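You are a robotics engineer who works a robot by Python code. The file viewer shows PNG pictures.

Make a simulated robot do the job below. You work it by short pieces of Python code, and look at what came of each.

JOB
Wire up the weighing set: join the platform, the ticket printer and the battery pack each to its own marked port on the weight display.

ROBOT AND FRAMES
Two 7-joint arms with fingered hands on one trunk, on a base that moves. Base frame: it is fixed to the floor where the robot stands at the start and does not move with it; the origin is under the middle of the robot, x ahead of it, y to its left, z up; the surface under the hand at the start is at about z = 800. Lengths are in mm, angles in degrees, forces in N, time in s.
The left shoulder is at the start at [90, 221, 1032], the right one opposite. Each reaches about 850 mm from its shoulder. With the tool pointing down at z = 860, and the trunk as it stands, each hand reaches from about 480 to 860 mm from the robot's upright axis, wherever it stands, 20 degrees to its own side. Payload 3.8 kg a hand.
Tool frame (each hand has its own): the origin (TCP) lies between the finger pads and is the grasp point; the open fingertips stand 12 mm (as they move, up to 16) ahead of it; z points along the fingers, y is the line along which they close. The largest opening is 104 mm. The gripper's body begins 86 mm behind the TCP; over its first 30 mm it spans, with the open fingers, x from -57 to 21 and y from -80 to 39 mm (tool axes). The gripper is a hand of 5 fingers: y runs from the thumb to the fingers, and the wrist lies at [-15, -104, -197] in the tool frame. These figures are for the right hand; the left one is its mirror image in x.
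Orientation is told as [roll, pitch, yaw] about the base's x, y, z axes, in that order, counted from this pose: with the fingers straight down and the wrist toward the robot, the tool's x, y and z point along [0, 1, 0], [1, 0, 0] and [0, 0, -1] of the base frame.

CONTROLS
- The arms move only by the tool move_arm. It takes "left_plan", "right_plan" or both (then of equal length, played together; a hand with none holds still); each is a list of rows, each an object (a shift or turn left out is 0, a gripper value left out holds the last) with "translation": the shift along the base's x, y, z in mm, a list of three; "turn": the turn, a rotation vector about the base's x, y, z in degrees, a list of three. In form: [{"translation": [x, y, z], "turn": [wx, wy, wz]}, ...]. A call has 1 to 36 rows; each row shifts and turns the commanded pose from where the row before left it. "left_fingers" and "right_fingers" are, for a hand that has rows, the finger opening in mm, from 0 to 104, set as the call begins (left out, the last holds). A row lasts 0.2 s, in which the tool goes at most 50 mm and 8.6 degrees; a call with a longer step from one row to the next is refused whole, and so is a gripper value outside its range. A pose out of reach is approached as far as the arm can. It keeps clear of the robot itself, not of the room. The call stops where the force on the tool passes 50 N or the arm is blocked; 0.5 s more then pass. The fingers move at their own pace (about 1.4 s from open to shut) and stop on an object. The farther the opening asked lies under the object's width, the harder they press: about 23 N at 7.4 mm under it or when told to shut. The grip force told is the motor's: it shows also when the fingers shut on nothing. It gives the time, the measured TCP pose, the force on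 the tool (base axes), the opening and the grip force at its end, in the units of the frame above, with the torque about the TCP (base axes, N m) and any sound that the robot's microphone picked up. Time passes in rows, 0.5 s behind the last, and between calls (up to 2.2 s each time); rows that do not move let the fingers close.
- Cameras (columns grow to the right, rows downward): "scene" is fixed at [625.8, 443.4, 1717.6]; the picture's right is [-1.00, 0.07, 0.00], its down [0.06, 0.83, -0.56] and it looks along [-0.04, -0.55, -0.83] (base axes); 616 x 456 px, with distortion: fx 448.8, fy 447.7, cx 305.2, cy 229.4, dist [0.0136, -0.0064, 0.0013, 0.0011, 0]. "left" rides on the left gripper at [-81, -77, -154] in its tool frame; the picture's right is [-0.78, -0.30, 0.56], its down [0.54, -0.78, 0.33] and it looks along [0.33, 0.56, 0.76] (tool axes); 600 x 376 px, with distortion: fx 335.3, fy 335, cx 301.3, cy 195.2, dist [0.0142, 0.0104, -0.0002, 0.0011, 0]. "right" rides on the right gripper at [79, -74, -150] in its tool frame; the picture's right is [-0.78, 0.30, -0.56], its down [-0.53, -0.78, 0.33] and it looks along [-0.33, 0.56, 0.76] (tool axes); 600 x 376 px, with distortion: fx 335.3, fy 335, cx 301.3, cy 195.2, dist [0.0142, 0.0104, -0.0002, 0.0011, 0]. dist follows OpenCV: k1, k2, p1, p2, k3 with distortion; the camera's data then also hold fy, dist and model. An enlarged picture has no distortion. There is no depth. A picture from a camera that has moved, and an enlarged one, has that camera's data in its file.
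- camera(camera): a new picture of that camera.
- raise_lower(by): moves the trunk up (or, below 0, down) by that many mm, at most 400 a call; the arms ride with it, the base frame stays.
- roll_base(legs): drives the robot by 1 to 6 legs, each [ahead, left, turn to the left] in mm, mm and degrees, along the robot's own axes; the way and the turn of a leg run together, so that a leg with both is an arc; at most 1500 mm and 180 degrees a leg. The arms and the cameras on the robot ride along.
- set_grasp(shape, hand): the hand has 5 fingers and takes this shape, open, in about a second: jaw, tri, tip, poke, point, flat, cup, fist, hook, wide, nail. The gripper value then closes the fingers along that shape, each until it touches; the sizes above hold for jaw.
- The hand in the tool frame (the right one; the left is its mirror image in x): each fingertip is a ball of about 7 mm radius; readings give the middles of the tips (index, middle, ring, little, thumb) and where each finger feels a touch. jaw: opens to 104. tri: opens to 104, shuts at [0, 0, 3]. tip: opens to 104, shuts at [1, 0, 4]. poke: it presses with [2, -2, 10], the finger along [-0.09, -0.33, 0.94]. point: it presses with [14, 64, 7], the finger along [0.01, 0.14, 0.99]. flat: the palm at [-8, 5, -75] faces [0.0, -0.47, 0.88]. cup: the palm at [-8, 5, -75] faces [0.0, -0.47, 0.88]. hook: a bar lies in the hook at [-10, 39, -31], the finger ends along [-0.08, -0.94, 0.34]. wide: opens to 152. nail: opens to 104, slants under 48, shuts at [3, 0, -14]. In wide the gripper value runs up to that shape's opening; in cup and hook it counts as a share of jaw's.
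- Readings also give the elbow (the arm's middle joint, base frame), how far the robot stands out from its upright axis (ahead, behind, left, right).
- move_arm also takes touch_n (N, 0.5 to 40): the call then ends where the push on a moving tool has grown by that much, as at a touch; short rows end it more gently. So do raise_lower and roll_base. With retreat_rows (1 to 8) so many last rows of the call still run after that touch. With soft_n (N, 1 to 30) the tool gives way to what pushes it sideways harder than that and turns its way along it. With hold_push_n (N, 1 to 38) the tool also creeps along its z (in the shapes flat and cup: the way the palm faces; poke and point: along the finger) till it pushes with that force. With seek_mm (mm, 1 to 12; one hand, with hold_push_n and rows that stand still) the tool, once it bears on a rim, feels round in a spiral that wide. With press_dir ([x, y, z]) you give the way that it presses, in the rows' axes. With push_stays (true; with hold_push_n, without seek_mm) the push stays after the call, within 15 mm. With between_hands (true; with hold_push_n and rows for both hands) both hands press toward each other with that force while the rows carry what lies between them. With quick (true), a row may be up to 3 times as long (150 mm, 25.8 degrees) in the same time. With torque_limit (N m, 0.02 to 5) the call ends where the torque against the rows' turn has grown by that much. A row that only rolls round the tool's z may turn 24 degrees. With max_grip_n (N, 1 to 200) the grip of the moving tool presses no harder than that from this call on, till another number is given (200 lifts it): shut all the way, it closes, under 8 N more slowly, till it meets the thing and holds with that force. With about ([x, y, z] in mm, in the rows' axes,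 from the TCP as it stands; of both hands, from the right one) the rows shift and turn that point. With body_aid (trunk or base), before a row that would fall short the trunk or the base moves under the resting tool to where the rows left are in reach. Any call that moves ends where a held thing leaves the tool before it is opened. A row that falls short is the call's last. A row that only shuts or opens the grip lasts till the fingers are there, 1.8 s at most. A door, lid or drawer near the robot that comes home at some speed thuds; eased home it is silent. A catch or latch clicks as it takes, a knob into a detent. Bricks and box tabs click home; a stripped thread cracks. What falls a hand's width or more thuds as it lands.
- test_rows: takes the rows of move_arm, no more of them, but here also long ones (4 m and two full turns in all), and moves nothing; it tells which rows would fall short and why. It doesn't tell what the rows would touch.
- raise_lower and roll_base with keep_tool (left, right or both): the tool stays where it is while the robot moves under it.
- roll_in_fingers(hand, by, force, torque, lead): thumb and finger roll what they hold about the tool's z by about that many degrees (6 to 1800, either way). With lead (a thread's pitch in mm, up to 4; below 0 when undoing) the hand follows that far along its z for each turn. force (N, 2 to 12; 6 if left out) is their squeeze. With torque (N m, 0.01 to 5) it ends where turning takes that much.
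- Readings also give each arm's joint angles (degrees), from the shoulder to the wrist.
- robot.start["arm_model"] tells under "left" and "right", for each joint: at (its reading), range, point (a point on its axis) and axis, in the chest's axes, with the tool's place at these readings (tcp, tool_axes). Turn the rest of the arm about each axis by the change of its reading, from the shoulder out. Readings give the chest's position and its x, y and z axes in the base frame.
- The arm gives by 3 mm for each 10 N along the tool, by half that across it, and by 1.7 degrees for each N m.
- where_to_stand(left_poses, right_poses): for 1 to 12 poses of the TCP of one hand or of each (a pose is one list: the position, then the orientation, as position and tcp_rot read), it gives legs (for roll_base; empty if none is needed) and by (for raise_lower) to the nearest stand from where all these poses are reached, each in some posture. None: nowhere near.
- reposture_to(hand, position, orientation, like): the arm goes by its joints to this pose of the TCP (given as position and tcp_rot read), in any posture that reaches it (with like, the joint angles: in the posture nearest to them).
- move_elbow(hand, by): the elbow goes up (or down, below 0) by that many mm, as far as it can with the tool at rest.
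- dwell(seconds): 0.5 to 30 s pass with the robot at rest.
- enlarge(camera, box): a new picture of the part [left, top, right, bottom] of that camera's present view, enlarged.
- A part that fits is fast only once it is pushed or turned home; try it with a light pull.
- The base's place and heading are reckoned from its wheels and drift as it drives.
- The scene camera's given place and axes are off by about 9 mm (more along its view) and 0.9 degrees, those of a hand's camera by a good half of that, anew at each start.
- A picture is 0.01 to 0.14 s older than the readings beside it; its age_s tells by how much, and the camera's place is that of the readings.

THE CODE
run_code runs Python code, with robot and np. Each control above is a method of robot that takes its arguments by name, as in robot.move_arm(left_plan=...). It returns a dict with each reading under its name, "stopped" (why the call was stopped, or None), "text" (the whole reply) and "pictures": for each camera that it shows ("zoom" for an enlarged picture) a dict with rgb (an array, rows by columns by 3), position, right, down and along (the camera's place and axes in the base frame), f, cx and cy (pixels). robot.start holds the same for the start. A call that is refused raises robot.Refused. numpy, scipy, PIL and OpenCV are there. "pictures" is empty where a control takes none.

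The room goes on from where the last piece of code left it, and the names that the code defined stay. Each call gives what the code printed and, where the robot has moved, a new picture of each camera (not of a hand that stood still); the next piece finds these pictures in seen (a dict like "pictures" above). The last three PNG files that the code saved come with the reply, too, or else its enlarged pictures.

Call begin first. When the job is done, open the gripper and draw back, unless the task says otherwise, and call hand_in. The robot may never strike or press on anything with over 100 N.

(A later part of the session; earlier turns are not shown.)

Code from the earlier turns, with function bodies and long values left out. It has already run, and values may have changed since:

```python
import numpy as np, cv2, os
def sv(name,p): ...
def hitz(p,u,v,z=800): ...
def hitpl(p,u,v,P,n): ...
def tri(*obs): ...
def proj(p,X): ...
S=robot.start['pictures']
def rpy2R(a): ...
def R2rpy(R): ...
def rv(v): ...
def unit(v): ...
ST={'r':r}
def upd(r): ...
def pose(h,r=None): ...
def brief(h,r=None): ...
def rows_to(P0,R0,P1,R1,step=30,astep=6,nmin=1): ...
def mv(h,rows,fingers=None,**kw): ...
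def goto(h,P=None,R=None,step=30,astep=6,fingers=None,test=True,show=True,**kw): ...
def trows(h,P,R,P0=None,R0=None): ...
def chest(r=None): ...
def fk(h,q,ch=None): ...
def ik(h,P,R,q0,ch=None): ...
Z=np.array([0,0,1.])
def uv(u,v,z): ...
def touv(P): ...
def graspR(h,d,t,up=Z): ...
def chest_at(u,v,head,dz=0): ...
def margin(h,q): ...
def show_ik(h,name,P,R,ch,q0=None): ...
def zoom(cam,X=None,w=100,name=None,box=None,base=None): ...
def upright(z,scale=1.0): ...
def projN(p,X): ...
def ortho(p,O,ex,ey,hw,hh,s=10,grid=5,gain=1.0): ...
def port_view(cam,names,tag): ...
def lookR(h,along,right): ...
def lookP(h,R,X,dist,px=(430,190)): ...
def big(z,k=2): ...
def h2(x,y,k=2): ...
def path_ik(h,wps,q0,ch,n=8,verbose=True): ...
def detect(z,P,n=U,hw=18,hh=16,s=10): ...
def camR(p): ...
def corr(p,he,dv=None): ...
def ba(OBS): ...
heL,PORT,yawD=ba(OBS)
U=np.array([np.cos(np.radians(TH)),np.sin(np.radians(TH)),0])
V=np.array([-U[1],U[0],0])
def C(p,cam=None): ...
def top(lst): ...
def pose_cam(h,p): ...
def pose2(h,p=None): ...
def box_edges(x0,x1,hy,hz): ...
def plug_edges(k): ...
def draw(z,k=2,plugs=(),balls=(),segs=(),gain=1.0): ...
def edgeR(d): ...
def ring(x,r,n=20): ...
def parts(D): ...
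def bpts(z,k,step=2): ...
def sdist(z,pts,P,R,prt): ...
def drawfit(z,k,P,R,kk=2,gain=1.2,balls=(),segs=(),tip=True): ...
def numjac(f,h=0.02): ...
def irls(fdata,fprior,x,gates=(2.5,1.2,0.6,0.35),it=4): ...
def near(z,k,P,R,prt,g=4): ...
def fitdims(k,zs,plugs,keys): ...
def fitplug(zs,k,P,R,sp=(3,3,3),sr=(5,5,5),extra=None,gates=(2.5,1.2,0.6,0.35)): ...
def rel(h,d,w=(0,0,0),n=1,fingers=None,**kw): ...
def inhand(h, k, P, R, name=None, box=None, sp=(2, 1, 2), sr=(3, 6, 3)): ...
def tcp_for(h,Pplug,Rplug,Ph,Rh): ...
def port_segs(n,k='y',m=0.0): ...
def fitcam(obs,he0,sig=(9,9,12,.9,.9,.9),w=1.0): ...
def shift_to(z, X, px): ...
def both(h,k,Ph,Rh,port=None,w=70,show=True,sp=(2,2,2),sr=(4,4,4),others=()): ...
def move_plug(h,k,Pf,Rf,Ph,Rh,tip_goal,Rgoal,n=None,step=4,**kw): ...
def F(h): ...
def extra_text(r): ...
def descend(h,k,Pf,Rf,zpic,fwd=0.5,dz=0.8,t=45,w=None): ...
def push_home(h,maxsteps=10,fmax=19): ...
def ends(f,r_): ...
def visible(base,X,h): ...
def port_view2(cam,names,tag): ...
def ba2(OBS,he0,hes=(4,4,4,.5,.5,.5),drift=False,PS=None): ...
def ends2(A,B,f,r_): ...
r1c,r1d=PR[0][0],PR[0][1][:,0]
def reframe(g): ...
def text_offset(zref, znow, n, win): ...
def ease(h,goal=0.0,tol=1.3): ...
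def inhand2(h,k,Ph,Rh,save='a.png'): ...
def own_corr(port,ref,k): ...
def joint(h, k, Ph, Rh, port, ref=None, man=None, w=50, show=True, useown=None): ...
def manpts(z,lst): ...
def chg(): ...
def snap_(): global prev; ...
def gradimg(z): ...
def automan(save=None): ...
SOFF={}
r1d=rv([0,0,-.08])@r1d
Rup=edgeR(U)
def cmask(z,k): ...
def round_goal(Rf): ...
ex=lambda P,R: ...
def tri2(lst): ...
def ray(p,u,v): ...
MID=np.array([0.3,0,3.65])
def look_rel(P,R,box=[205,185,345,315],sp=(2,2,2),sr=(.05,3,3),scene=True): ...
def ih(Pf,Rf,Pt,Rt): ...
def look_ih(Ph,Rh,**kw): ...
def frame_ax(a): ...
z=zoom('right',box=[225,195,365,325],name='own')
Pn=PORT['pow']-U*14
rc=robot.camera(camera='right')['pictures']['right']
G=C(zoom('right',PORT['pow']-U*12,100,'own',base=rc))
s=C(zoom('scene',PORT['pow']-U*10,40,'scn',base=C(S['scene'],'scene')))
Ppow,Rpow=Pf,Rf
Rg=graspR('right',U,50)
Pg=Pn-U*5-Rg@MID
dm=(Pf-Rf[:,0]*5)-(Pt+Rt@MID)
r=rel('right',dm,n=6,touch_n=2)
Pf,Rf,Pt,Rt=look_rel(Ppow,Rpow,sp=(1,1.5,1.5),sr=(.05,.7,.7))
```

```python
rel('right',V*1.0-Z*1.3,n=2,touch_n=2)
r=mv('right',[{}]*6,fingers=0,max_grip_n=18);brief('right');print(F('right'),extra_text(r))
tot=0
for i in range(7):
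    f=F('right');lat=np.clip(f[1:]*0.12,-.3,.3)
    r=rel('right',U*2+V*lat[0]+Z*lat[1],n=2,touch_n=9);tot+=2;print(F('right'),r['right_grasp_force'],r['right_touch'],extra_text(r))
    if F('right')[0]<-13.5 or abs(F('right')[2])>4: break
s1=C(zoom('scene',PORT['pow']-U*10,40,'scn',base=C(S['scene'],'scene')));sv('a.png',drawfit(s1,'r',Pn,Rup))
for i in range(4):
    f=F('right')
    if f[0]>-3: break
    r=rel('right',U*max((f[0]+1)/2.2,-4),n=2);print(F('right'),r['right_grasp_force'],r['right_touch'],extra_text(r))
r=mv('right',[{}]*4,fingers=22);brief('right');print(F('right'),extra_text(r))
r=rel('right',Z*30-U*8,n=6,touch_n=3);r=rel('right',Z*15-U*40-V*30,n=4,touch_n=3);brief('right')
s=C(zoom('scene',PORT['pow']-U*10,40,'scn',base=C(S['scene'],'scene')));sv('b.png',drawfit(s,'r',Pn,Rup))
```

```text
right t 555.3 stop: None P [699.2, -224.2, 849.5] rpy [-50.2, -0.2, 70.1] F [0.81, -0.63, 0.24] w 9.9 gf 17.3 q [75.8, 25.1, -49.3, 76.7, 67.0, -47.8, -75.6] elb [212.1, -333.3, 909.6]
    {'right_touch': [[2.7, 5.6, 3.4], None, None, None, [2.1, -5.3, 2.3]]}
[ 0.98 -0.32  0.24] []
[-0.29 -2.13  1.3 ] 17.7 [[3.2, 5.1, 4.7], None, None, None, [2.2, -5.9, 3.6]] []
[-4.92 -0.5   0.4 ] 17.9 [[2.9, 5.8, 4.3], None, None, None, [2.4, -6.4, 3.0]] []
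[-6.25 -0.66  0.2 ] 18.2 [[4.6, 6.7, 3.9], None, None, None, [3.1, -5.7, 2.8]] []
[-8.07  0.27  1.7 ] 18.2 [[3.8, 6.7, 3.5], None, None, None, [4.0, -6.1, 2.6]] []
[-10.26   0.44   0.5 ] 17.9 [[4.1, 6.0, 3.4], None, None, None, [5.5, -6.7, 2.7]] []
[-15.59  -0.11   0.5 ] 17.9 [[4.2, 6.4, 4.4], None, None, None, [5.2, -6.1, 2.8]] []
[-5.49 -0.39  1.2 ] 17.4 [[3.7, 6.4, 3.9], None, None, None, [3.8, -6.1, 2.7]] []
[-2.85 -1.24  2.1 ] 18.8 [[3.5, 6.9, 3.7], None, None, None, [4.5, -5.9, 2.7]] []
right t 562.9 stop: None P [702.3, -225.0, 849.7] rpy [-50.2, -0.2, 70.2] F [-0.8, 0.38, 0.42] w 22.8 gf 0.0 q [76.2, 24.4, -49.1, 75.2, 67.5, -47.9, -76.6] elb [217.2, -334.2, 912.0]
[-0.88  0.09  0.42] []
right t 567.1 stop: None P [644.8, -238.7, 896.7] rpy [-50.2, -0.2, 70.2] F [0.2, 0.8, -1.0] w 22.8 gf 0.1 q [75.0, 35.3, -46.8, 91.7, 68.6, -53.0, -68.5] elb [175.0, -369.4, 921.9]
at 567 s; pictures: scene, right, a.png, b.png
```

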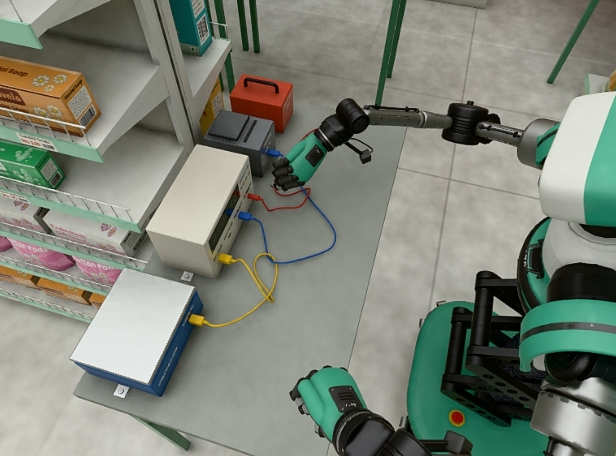

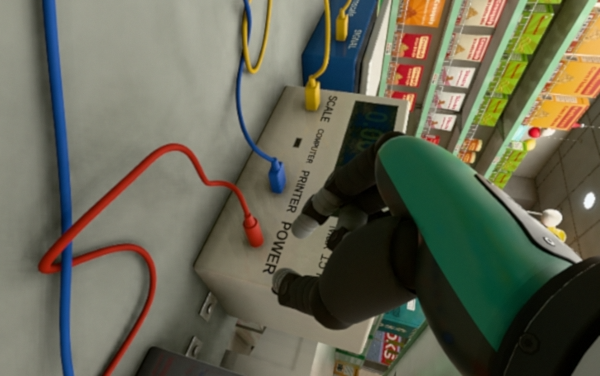

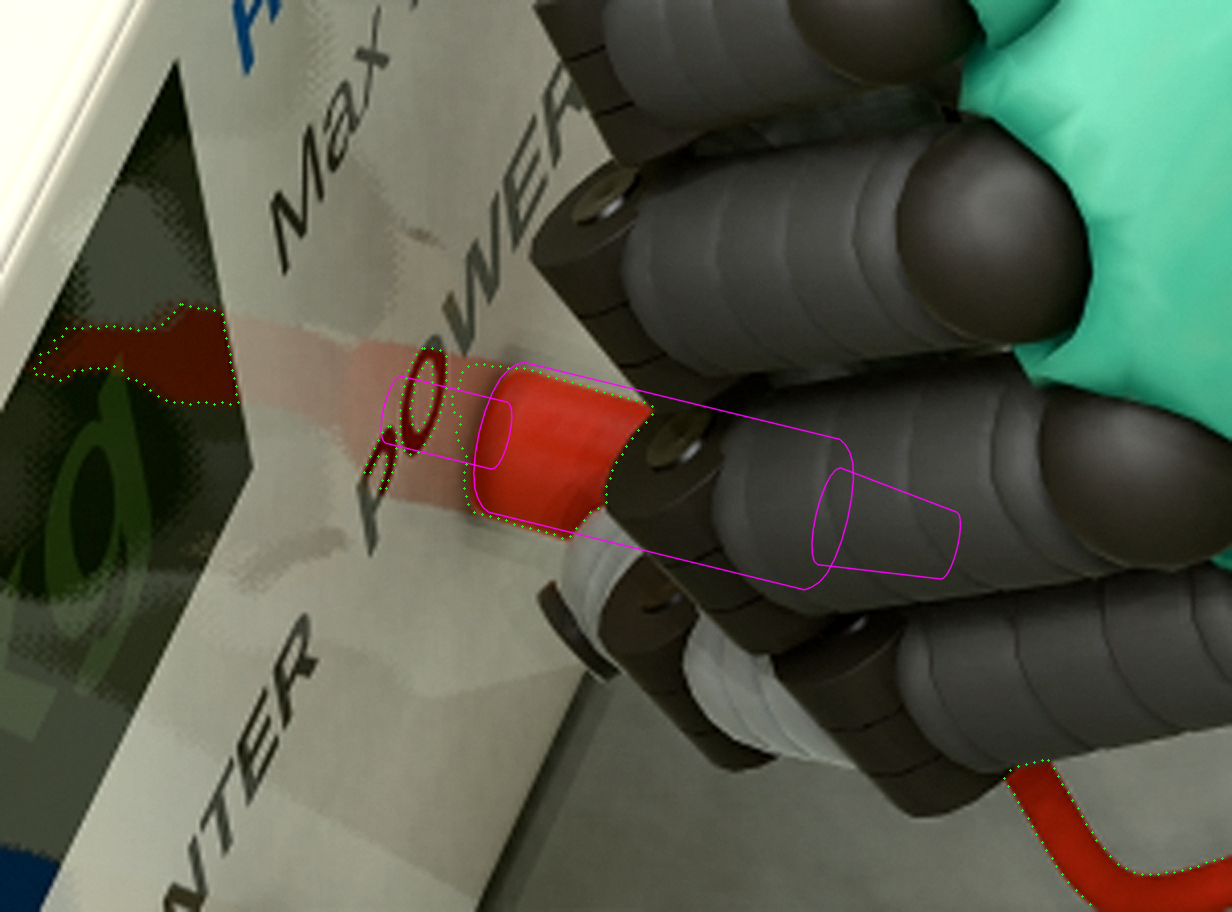

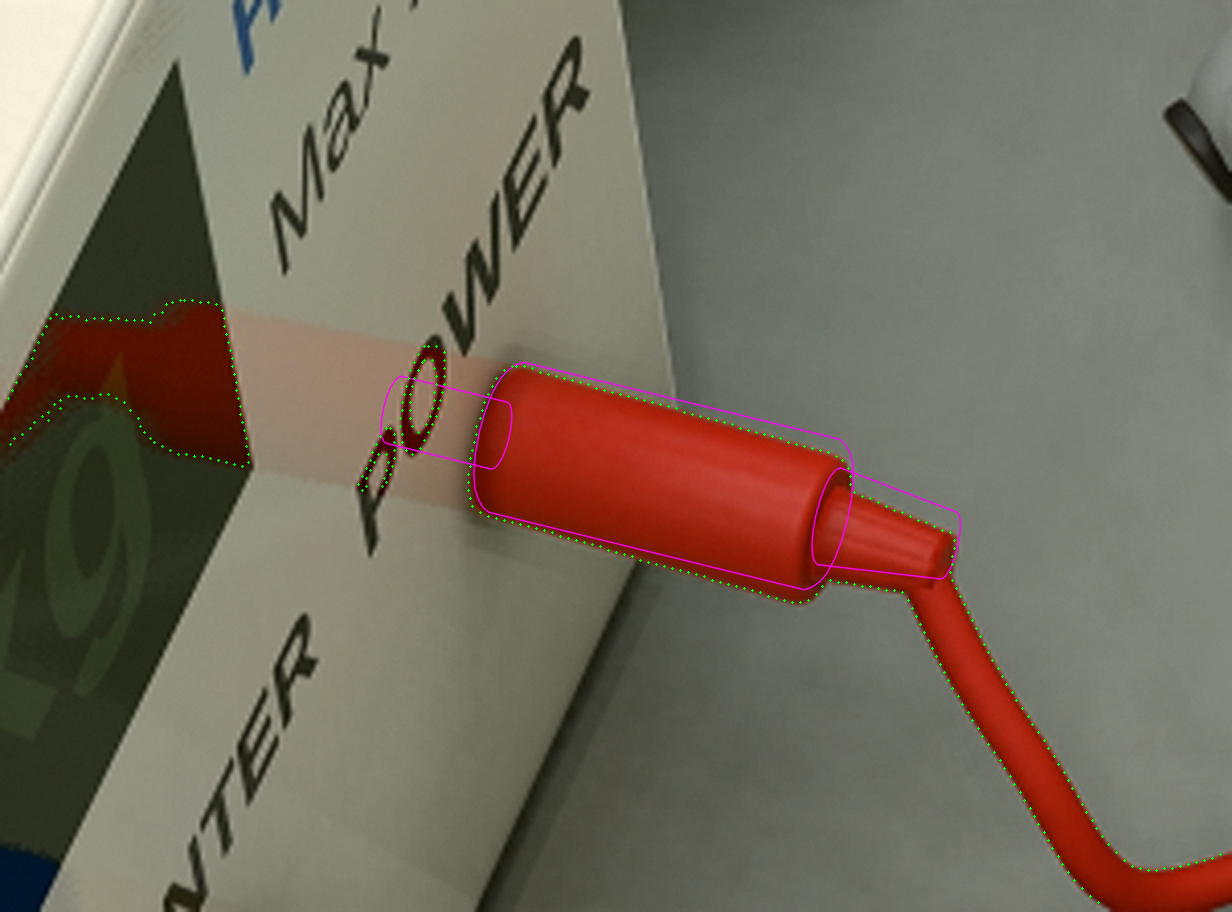

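```python
print(touv(r1c),touv(r1d))
Rg=graspR('right',U,48)
goto('right',uv(660,-290,930),Rg,step=25,astep=5,touch_n=5)
rc=robot.camera(camera='right')['pictures']['right']
z1=zoom('right',r1c,200,'r1a',base=rc);zo=zoom('right',PORT['out'],120,'outa',base=rc)
print(proj(rc,r1c),proj(rc,PORT['out']))
sv('a.png',z1['rgb']);sv('b.png',zo['rgb'])
```

```text
[ 649.74 -309.28  807.74] [-0.21 -0.98  0.  ]
right t 579.0 stop: None P [523.7, -495.9, 930.9] rpy [-47.9, -0.1, 70.3] F [-0.5, -0.1, -0.1] w 22.8 gf 0.1 q [70.4, 57.3, -27.8, 76.4, 101.4, -69.9, -104.2] elb [77.2, -424.5, 953.2]
   err [1.61 1.21 0.9 ] rot 0.23
[ 81.86 234.04] [214.34 286.96]
at 579 s; pictures: scene, right, a.png, b.png
```

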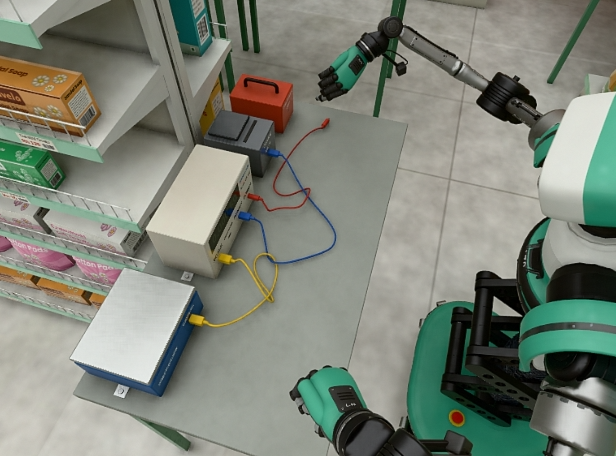

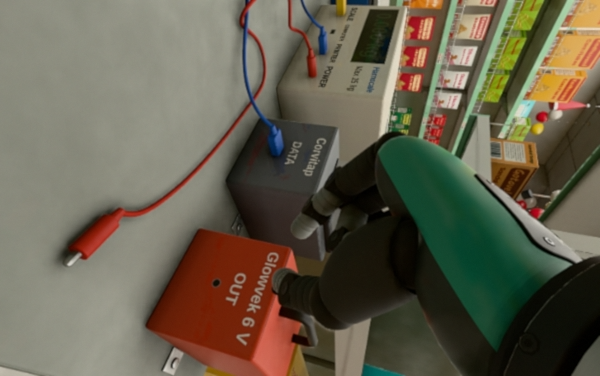

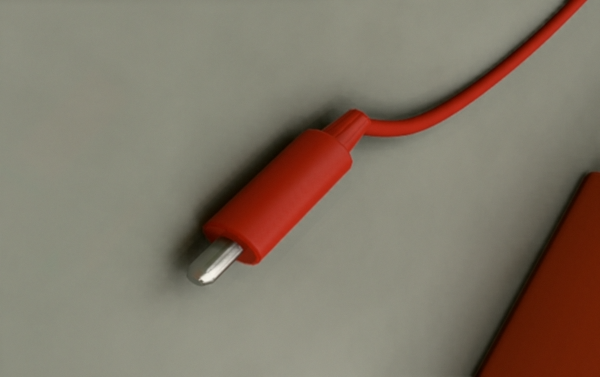

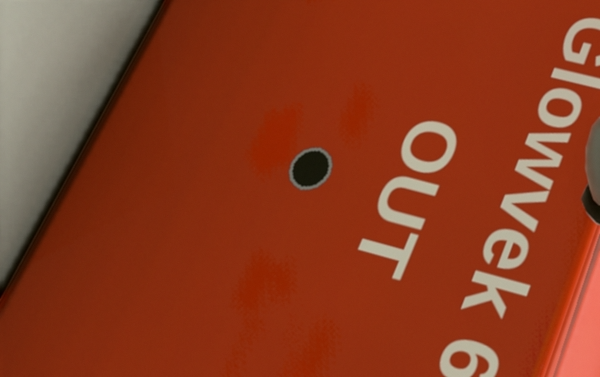

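```python
G=C(z1);sc=C(zoom('scene',r1c,60,'scn',base=C(S['scene'],'scene')))
cen,e=tri((G,277,196),(sc,*proj(sc,r1c)));print(touv(cen),e)
sv('b.png',drawfit(sc,'r',r1c,edgeR(r1d)));sv('a.png',drawfit(G,'r',r1c,edgeR(r1d),gain=1.5))
Go=C(zo);print(proj(Go,PORT['out']),detect(Go,PORT['out'],hw=11,hh=9))
so=C(zoom('scene',PORT['out'],50,'scn_out',base=C(S['scene'],'scene')));im=np.ascontiguousarray(cv2.resize(so['rgb'],None,fx=2,fy=2,interpolation=cv2.INTER_CUBIC))
q=(proj(so,PORT['out'])+.5)*2-.5;cv2.circle(im,(int(q[0]),int(q[1])),3,(0,255,0),-1);sv('c.png',im);print(SOFF)
```

```text
[ 651.54 -312.43  806.33] [1.66, 1.66]
[308.66 157.02] (array([ 610.1 , -528.85,  847.07]), (np.float64(6.7), np.float64(6.4), np.float64(32.03)))
{'sig': array([-0.15, -0.01, -0.03]), 'scale': array([-0.02,  0.18, -0.11]), 'comp': array([ 0.1 ,  0.13, -0.07]), 'prn': array([ 0.11,  0.06, -0.03]), 'pow': array([ 0.32, -0.15,  0.15]), 'data': array([-0.17, -0.07,  0.06]), 'out': array([-0.1 ,  0.12, -0.14])}
at 579 s; pictures: b.png, a.png, c.png
```

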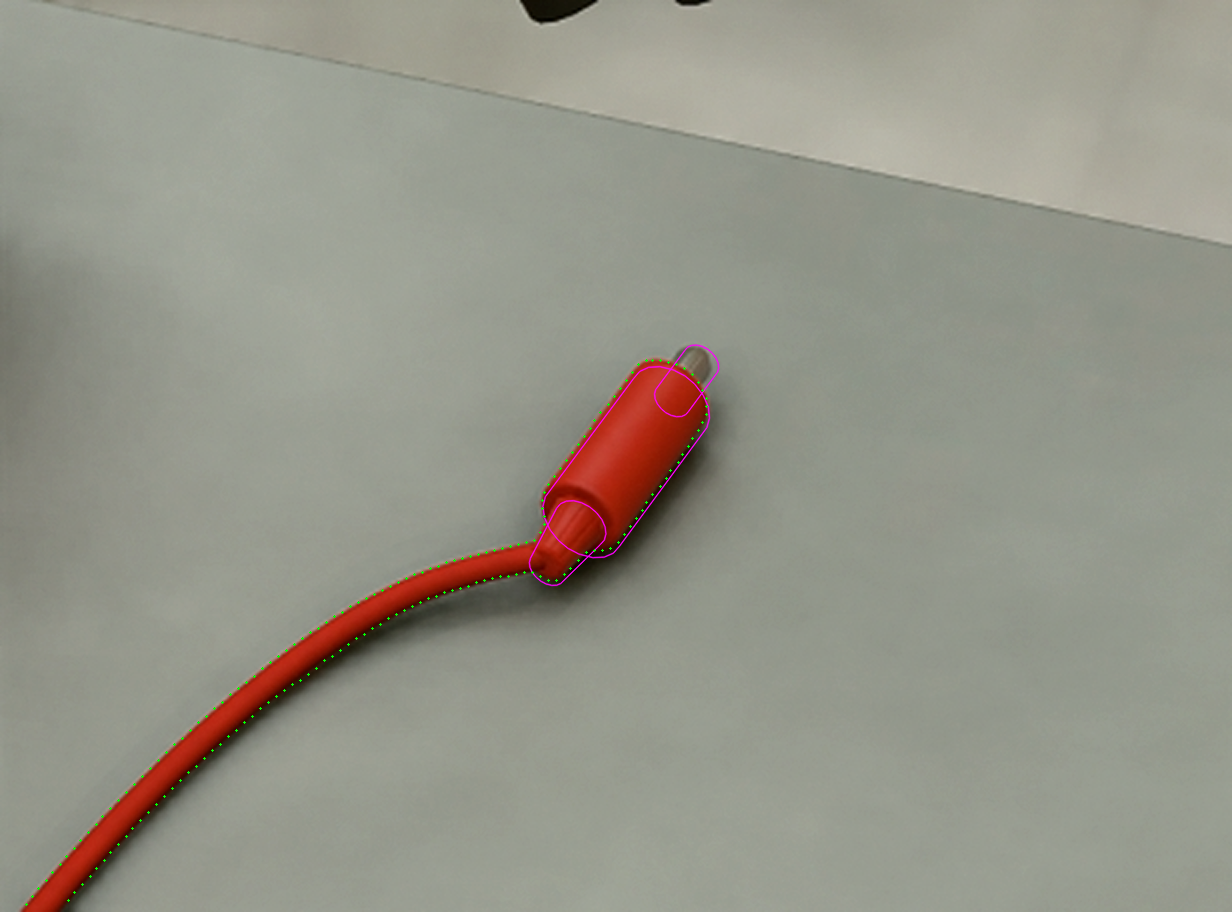

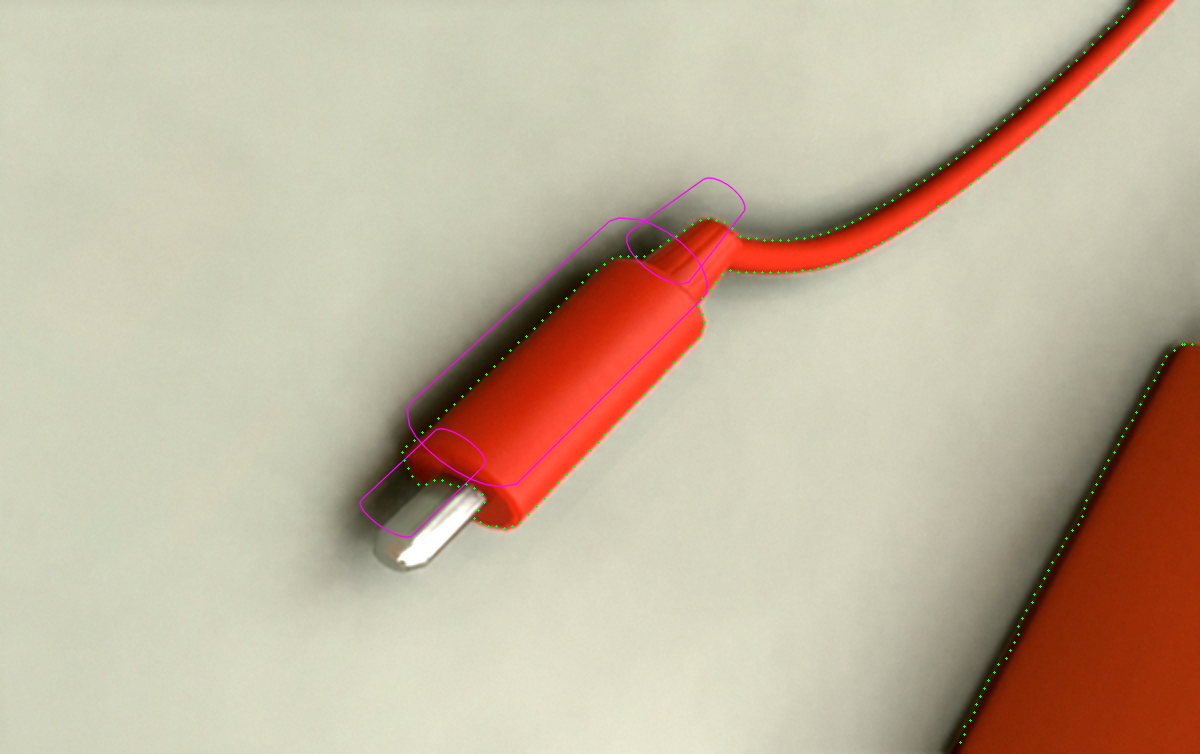

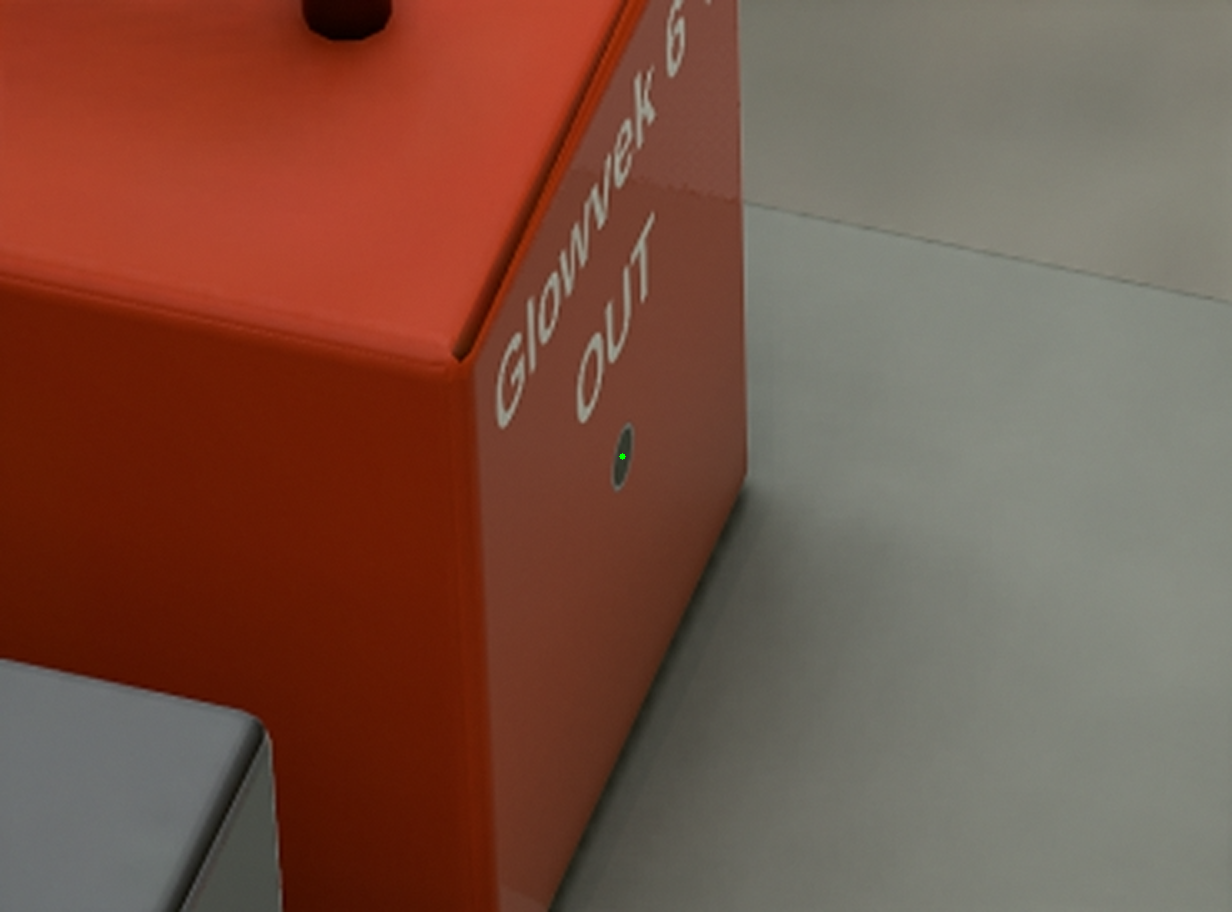

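```python
Pl,Rl=fitplug([sc],'r',np.r_[r1c[:2],806.7],edgeR(r1d),sp=(2,2,.1),sr=(.05,.2,3));print(touv(Pl),touv(Rl[:,0]))
Rg=graspR('right',Rl[:,0]*[1,1,0],52);Pg=Pl-Rl[:,0]*3-Rg@MID
print(trows('right',Pg+Z*100,Rg)[:80]);print('cam',touv(Pg+Rg@np.array([83,-80,-158.])))
goto('right',Pg+Z*100,Rg,step=20,astep=6,touch_n=6,fingers=19)
goto('right',Pg+Z*25,Rg,step=8,astep=6,touch_n=3)
Pf,Rf,Pt,Rt=look_rel(Pl,Rl,box=[190,180,340,320],sp=(3,3,2),sr=(.05,.5,3))
```

```text
fit dx [ 2.3   0.99  0.01  0.   -0.07  1.17] sd [0.13 0.06 0.1  0.05 0.19 0.2 ] [(83, 0.16)]
[ 650.24 -311.73  806.71] [-0.19 -0.98  0.  ]
every row is in reach
right fingertips at the last pose, as now bent (base frame
cam [ 605.47 -118.69  841.06]
right t 582.9 stop: None P [508.8, -508.6, 906.3] rpy [-51.7, 0.2, -30.9] F [-0.4, -0.4, 0.3] w 18.0 gf 0.0 q [79.9, 35.6, -48.7, 82.4, 2.3, -100.0, 7.6] elb [186.5, -373.0, 942.4]
   err [ 0.38  0.73 -2.89] rot 0.45
right t 586.2 stop: None P [507.5, -509.4, 833.8] rpy [-52.1, -0.4, -30.8] F [-0.1, 0.0, -0.7] w 18.0 gf 0.1 q [72.4, 36.1, -50.1, 81.8, -1.0, -94.6, 13.8] elb [169.9, -369.0, 907.5]
   err [-0.92 -0.07 -0.39] rot 0.45
fit dx [-2.27  1.03  0.71 -0.   -0.07 -0.58] sd [0.89 0.42 0.29 0.05 0.24 0.37] [(119, 0.14)]
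index rel plug [ 1.6  15.67 24.12] thumb [  1.06 -18.03  24.06] mid [ 1.33 -1.18 24.09]
at 586 s; pictures: scene, right, a.png, b.png
```

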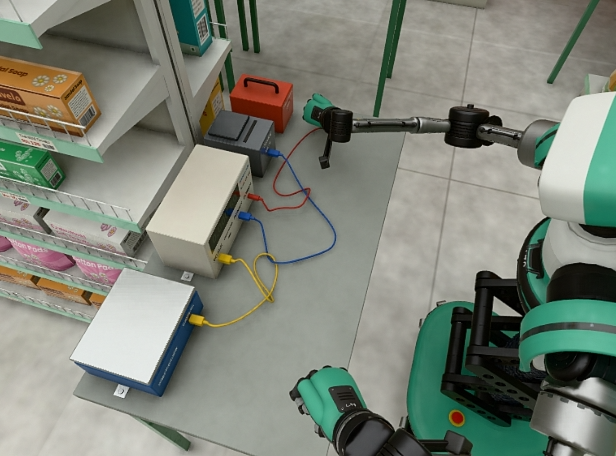

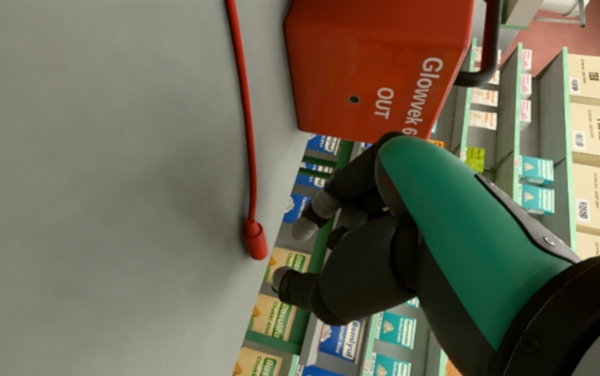

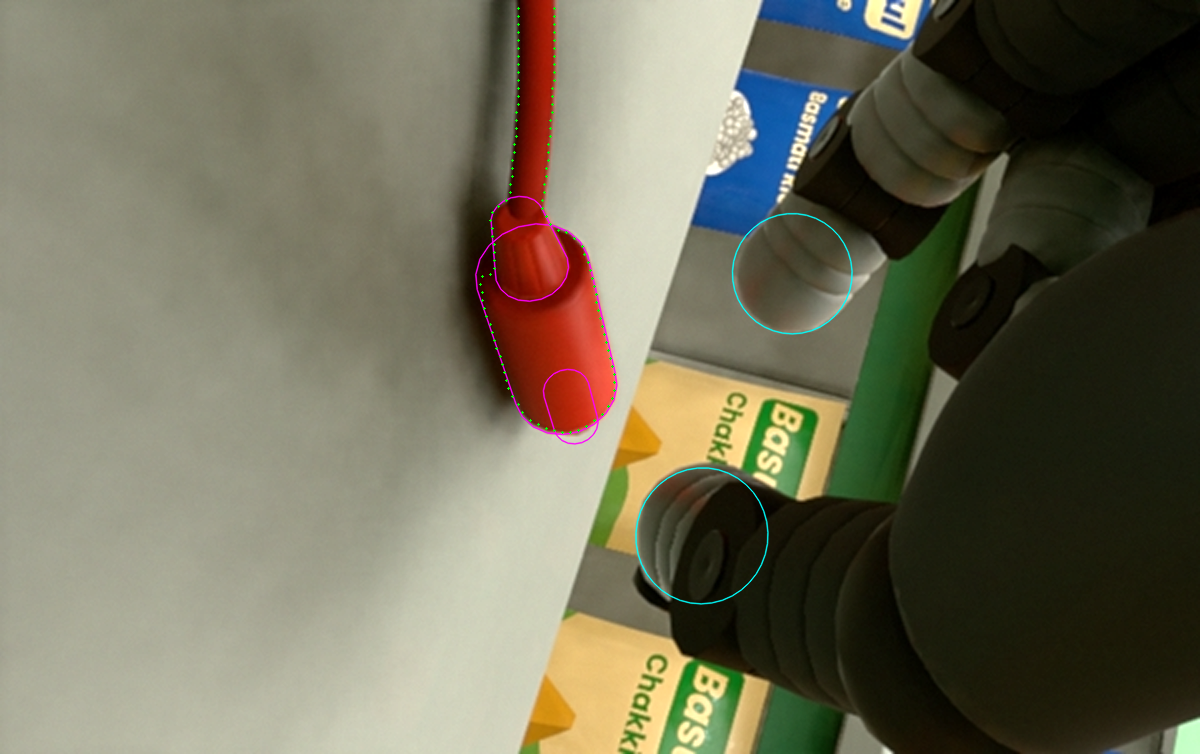

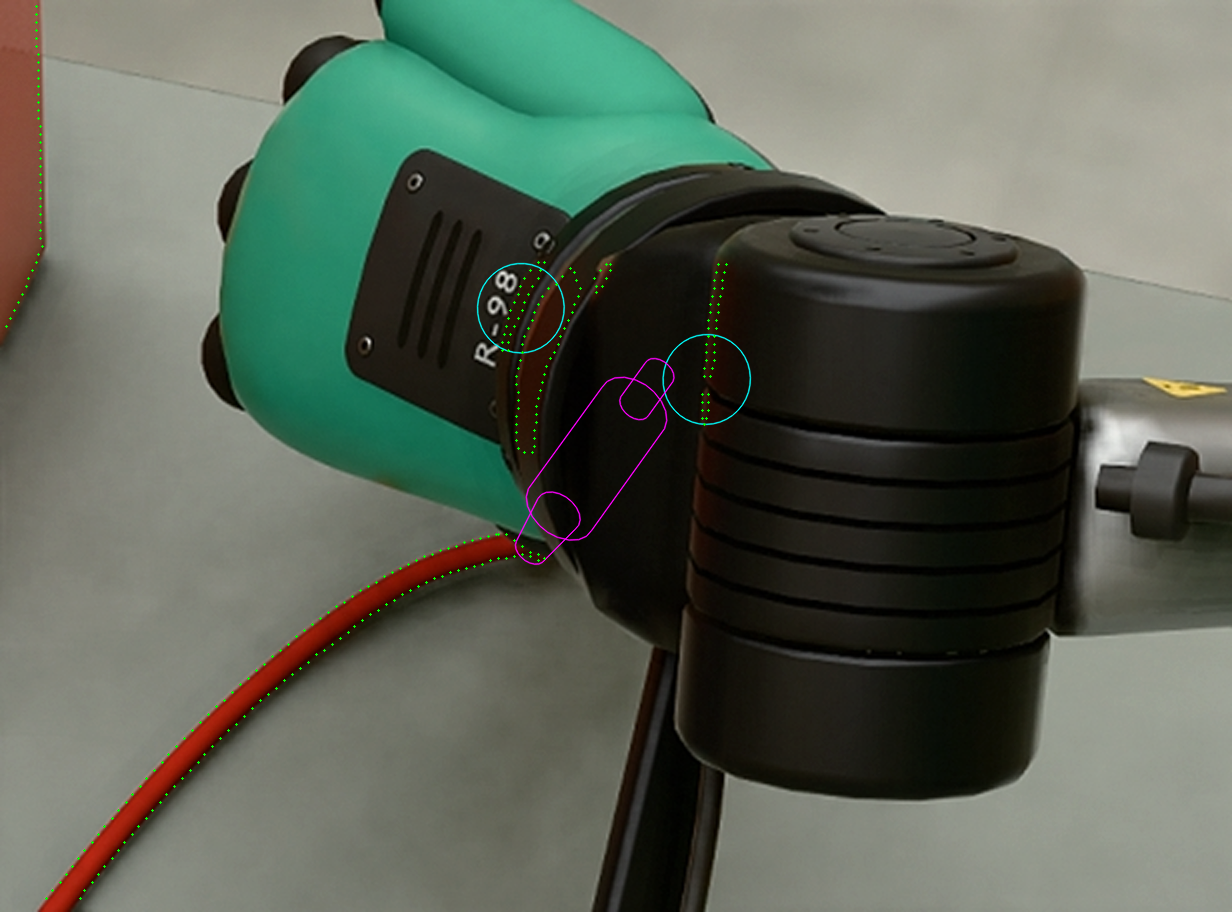

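```python
r=rel('right',Rf@np.array([-4,1.0,-14]),n=5,touch_n=2)
r=rel('right',-Z*11,n=11,touch_n=2.5);brief('right');print(F('right'),extra_text(r))
r=mv('right',[{}]*3);print(F('right'),r.get('right_touch'))
Pf,Rf,Pt,Rt=look_rel(Pf,Rf,sp=(2,2,2),sr=(.05,.5,2),scene=False)
```

```text
right t 590.1 stop: None P [513.5, -506.9, 809.1] rpy [-52.1, -0.4, -30.8] F [0.0, -0.2, 2.2] w 18.1 gf 0.1 q [72.0, 35.3, -52.6, 79.4, -1.1, -92.7, 16.8] elb [172.0, -368.2, 902.4]
    {'right_touch': [[3.1, 17.6, 12.4], None, None, None, [2.9, -21.3, 12.1]]}
[ 0.07 -0.19  2.2 ] []
[-0.09 -0.18  2.64] [[2.7, 17.8, 13.4], None, None, None, [3.2, -21.1, 11.9]]
fit dx [-1.08 -1.74 -0.08 -0.    0.14 -1.23] sd [0.77 0.4  0.16 0.05 0.24 0.74] [(83, 0.12)]
index rel plug [-1.66 19.83  0.1 ] thumb [ -0.85 -14.06   0.8 ] mid [-1.25  2.89  0.45]
at 591 s; pictures: scene, right, a.png
```

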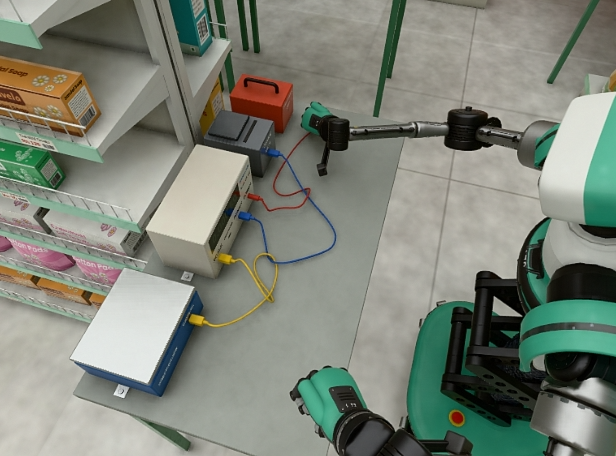

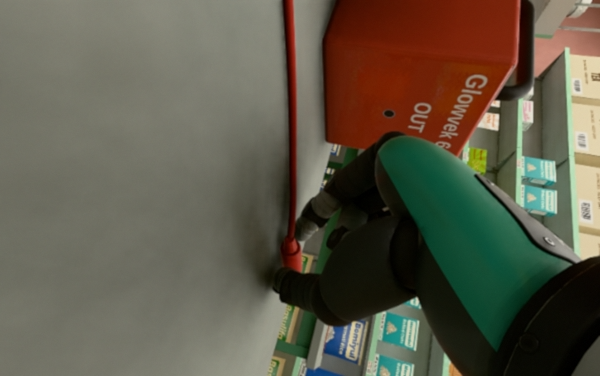

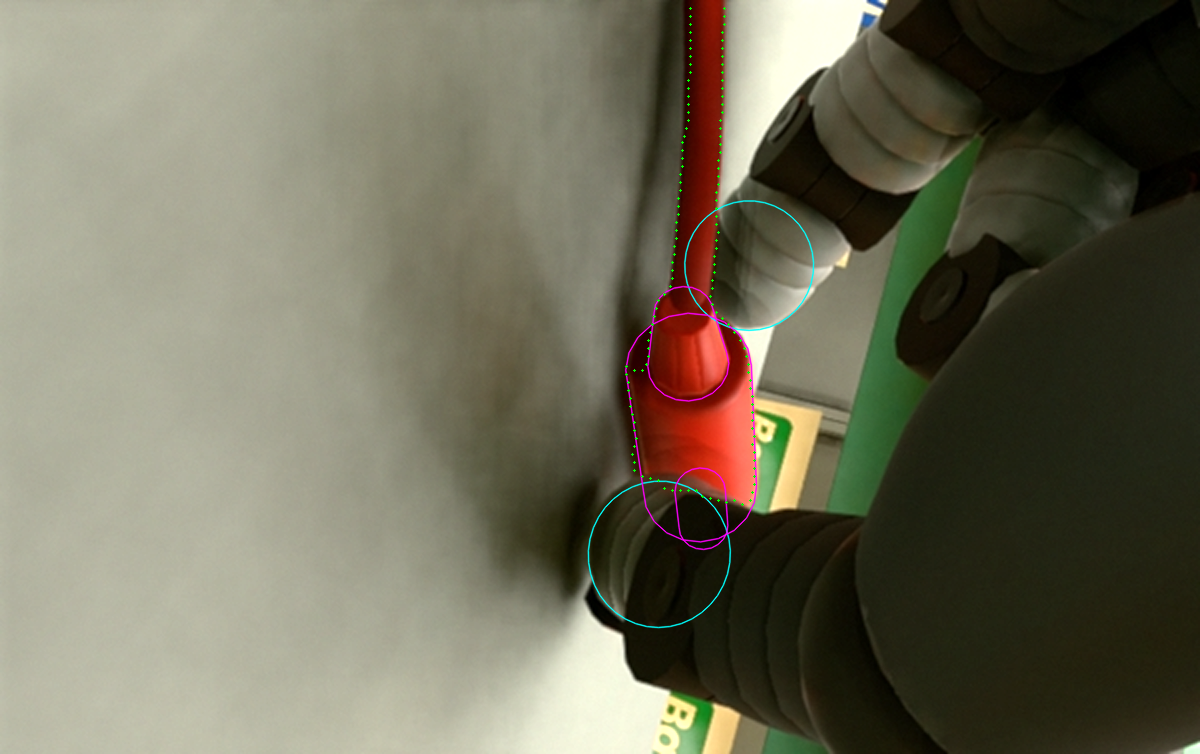

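```python
r=rel('right',Z*2.5,n=1)
r=rel('right',Rf@np.array([-2,-2.6,0]),n=2)
r=rel('right',-Z*3.2,n=4,touch_n=3.5);r=mv('right',[{}]*3);print(F('right'),r.get('right_touch'))
Pf,Rf,Pt,Rt=look_rel(Pf,Rf,sp=(2,2,2),sr=(.05,.5,2),scene=False)
r=mv('right',[{}]*12,fingers=0,max_grip_n=7);brief('right');print(F('right'),extra_text(r))
Pf,Rf,Pt,Rt=look_rel(Pf,Rf,sp=(.7,2,2),sr=(.05,1.5,2),scene=False)
```

```text
[-0.25 -0.39  2.3 ] [[3.1, 18.0, 12.5], None, None, None, [2.7, -21.3, 12.2]]
fit dx [-3.27 -1.15  0.79 -0.    0.08 -1.29] sd [0.8  0.43 0.17 0.05 0.27 0.78] [(92, 0.15)]
index rel plug [-2.94 18.46 -0.32] thumb [ -1.99 -14.44   0.14] mid [-2.47  2.01 -0.09]
right t 596.5 stop: None P [512.1, -503.8, 810.5] rpy [-52.1, -0.5, -30.7] F [0.65, -0.16, 3.38] w 6.7 gf 7.5 q [71.8, 35.1, -52.6, 80.1, -1.4, -93.3, 17.0] elb [171.0, -365.5, 904.9]
    {'right_touch': [[2.1, 7.8, 7.0], None, None, None, [1.0, -6.0, 2.5]]}
[0.67 0.07 3.38] []
fit dx [ 0.79 -0.41 -0.5   0.   -0.47 -0.91] sd [0.54 0.36 0.14 0.05 0.38 0.86] [(58, 0.13)]
index rel plug [-4.68 13.17 -0.83] thumb [-4.18 -9.87  1.31] mid [-4.43  1.65  0.24]
at 597 s; pictures: scene, right, a.png
```

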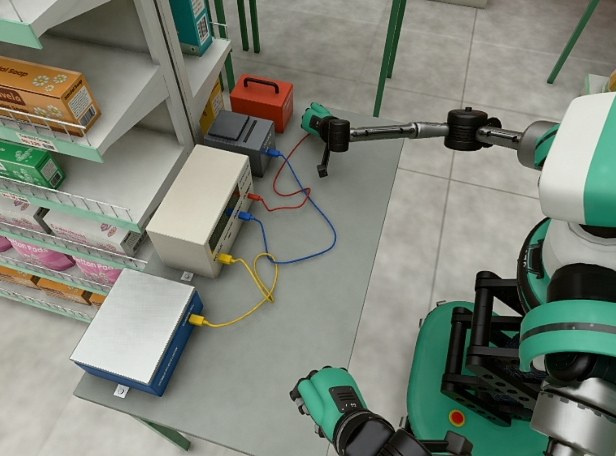

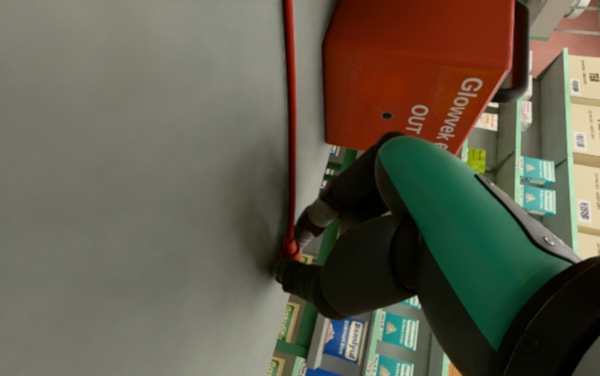

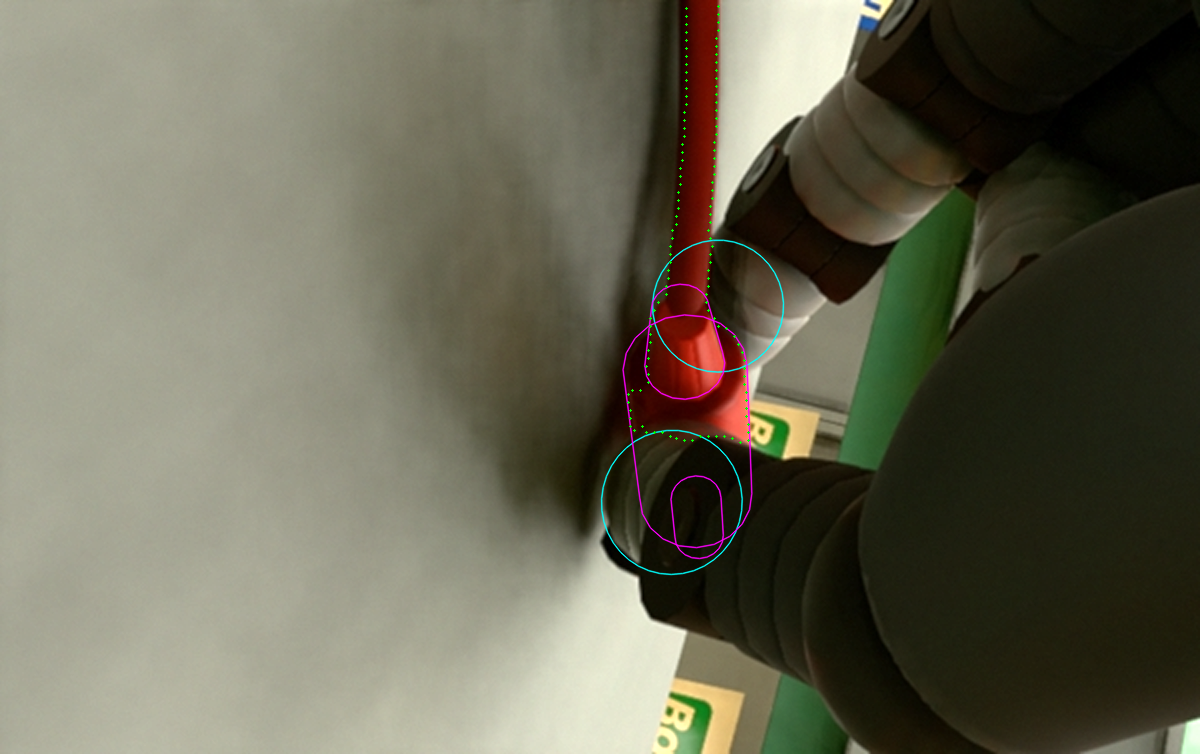

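```python
Ph,Rh=ih(Pf,Rf,Pt,Rt)
r=rel('right',Z*10,n=5);r=mv('right',[{}]*3);brief('right');print(ST['r']['right_fingertips'])
Ph,Rh=look_ih(Ph,Rh,scene=False,sp=(.5,2,2),sr=(.05,2,1.5))
```

```text
right t 598.7 stop: None P [510.7, -504.8, 817.0] rpy [-52.1, -0.3, -30.8] F [0.07, -0.04, -0.05] w 5.7 gf 2.5 q [72.3, 35.3, -52.2, 80.4, -1.0, -93.8, 16.1] elb [172.6, -366.7, 904.7]
    {'right_touch': [[2.4, 5.7, 4.9], None, None, None, [1.4, -6.9, 4.2]]}
[[1.3, 10.1, 4.9], [-8.0, -2.8, -53.9], [-23.9, -6.1, -62.7], [-35.9, -7.0, -68.1], [-0.3, -12.4, 2.5]]
fit dx [ 0.43  2.11  0.73  0.    1.82 -0.28] sd [0.47 0.35 0.13 0.05 0.31 0.75] [(67, 0.2)]
index rel plug [-5.8  13.34 -0.38] thumb [-5.1  -9.19  2.14] mid [-5.45  2.07  0.88]
in hand [-1.94 -3.63  8.46] axis [-0.59 -0.07  0.8 ] t 53.34175093103222
at 599 s; pictures: scene, right, a.png
```

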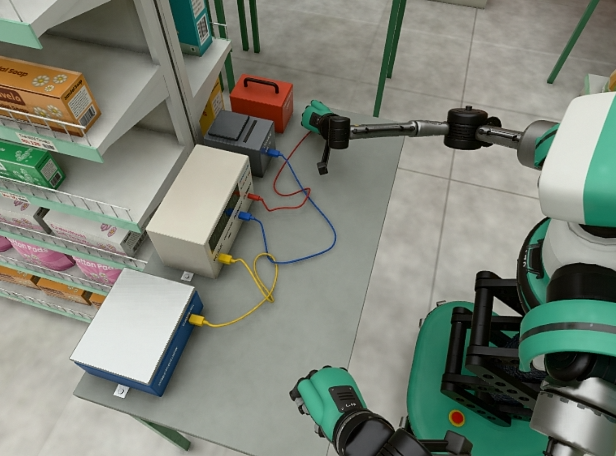

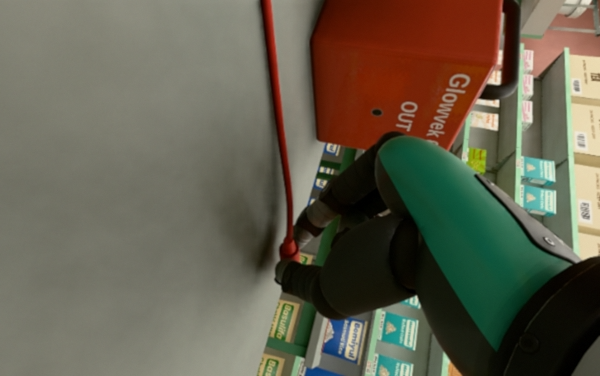

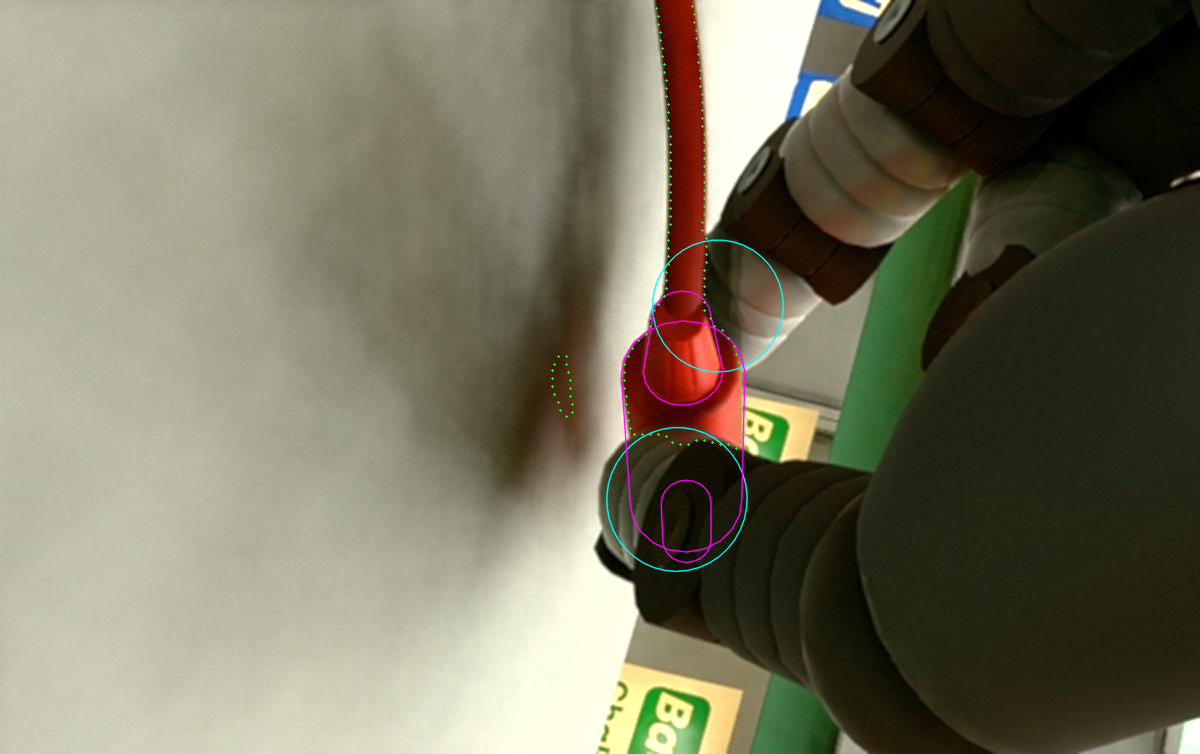

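```python
r=mv('right',[{}]*2,max_grip_n=10)
Ph=np.array([-2.2,-1.5,8.5]);Rh=frame_ax([-0.6,-0.02,0.8])
r=rel('right',Z*14,n=4,touch_n=3)
Pg,Rg=tcp_for('right',PORT['out']-U*(23+50)-Z*12,Rup,Ph,Rh);print(touv(Pg),'cam',touv(Pg+Rg@np.array([83,-80,-158.])))
goto('right',Pg,Rg,step=5,astep=5,touch_n=4)
P,R=pose('right');Pc=P+R@Ph
z=zoom('right',box=[225,195,365,325],name='own');G=C(z);Pt,Rt=pose_cam('right',z)
s=C(zoom('scene',Pc+U*10,50,'scn',base=C(S['scene'],'scene')))
sv('a.png',drawfit(G,'r',Pt+Rt@Ph,Rt@Rh,gain=1.5));sv('b.png',drawfit(s,'r',Pt+Rt@Ph,Rt@Rh))
```

```text
[ 672.44 -286.77  837.22] cam [ 497.87 -370.28  865.62]
right t 605.4 stop: None P [535.2, -498.0, 834.9] rpy [-53.2, 0.0, 71.5] F [-0.3, 0.2, -0.4] w 6.3 gf 4.8 q [66.0, 62.0, -43.1, 74.8, 118.2, -52.0, -123.1] elb [56.5, -427.3, 949.6]
    {'right_touch': [[1.7, 4.0, 4.5], None, None, None, [1.0, -7.3, 4.0]]}
   err [ 0.31  0.31 -2.32] rot 0.24
at 605 s; pictures: scene, right, a.png, b.png
```

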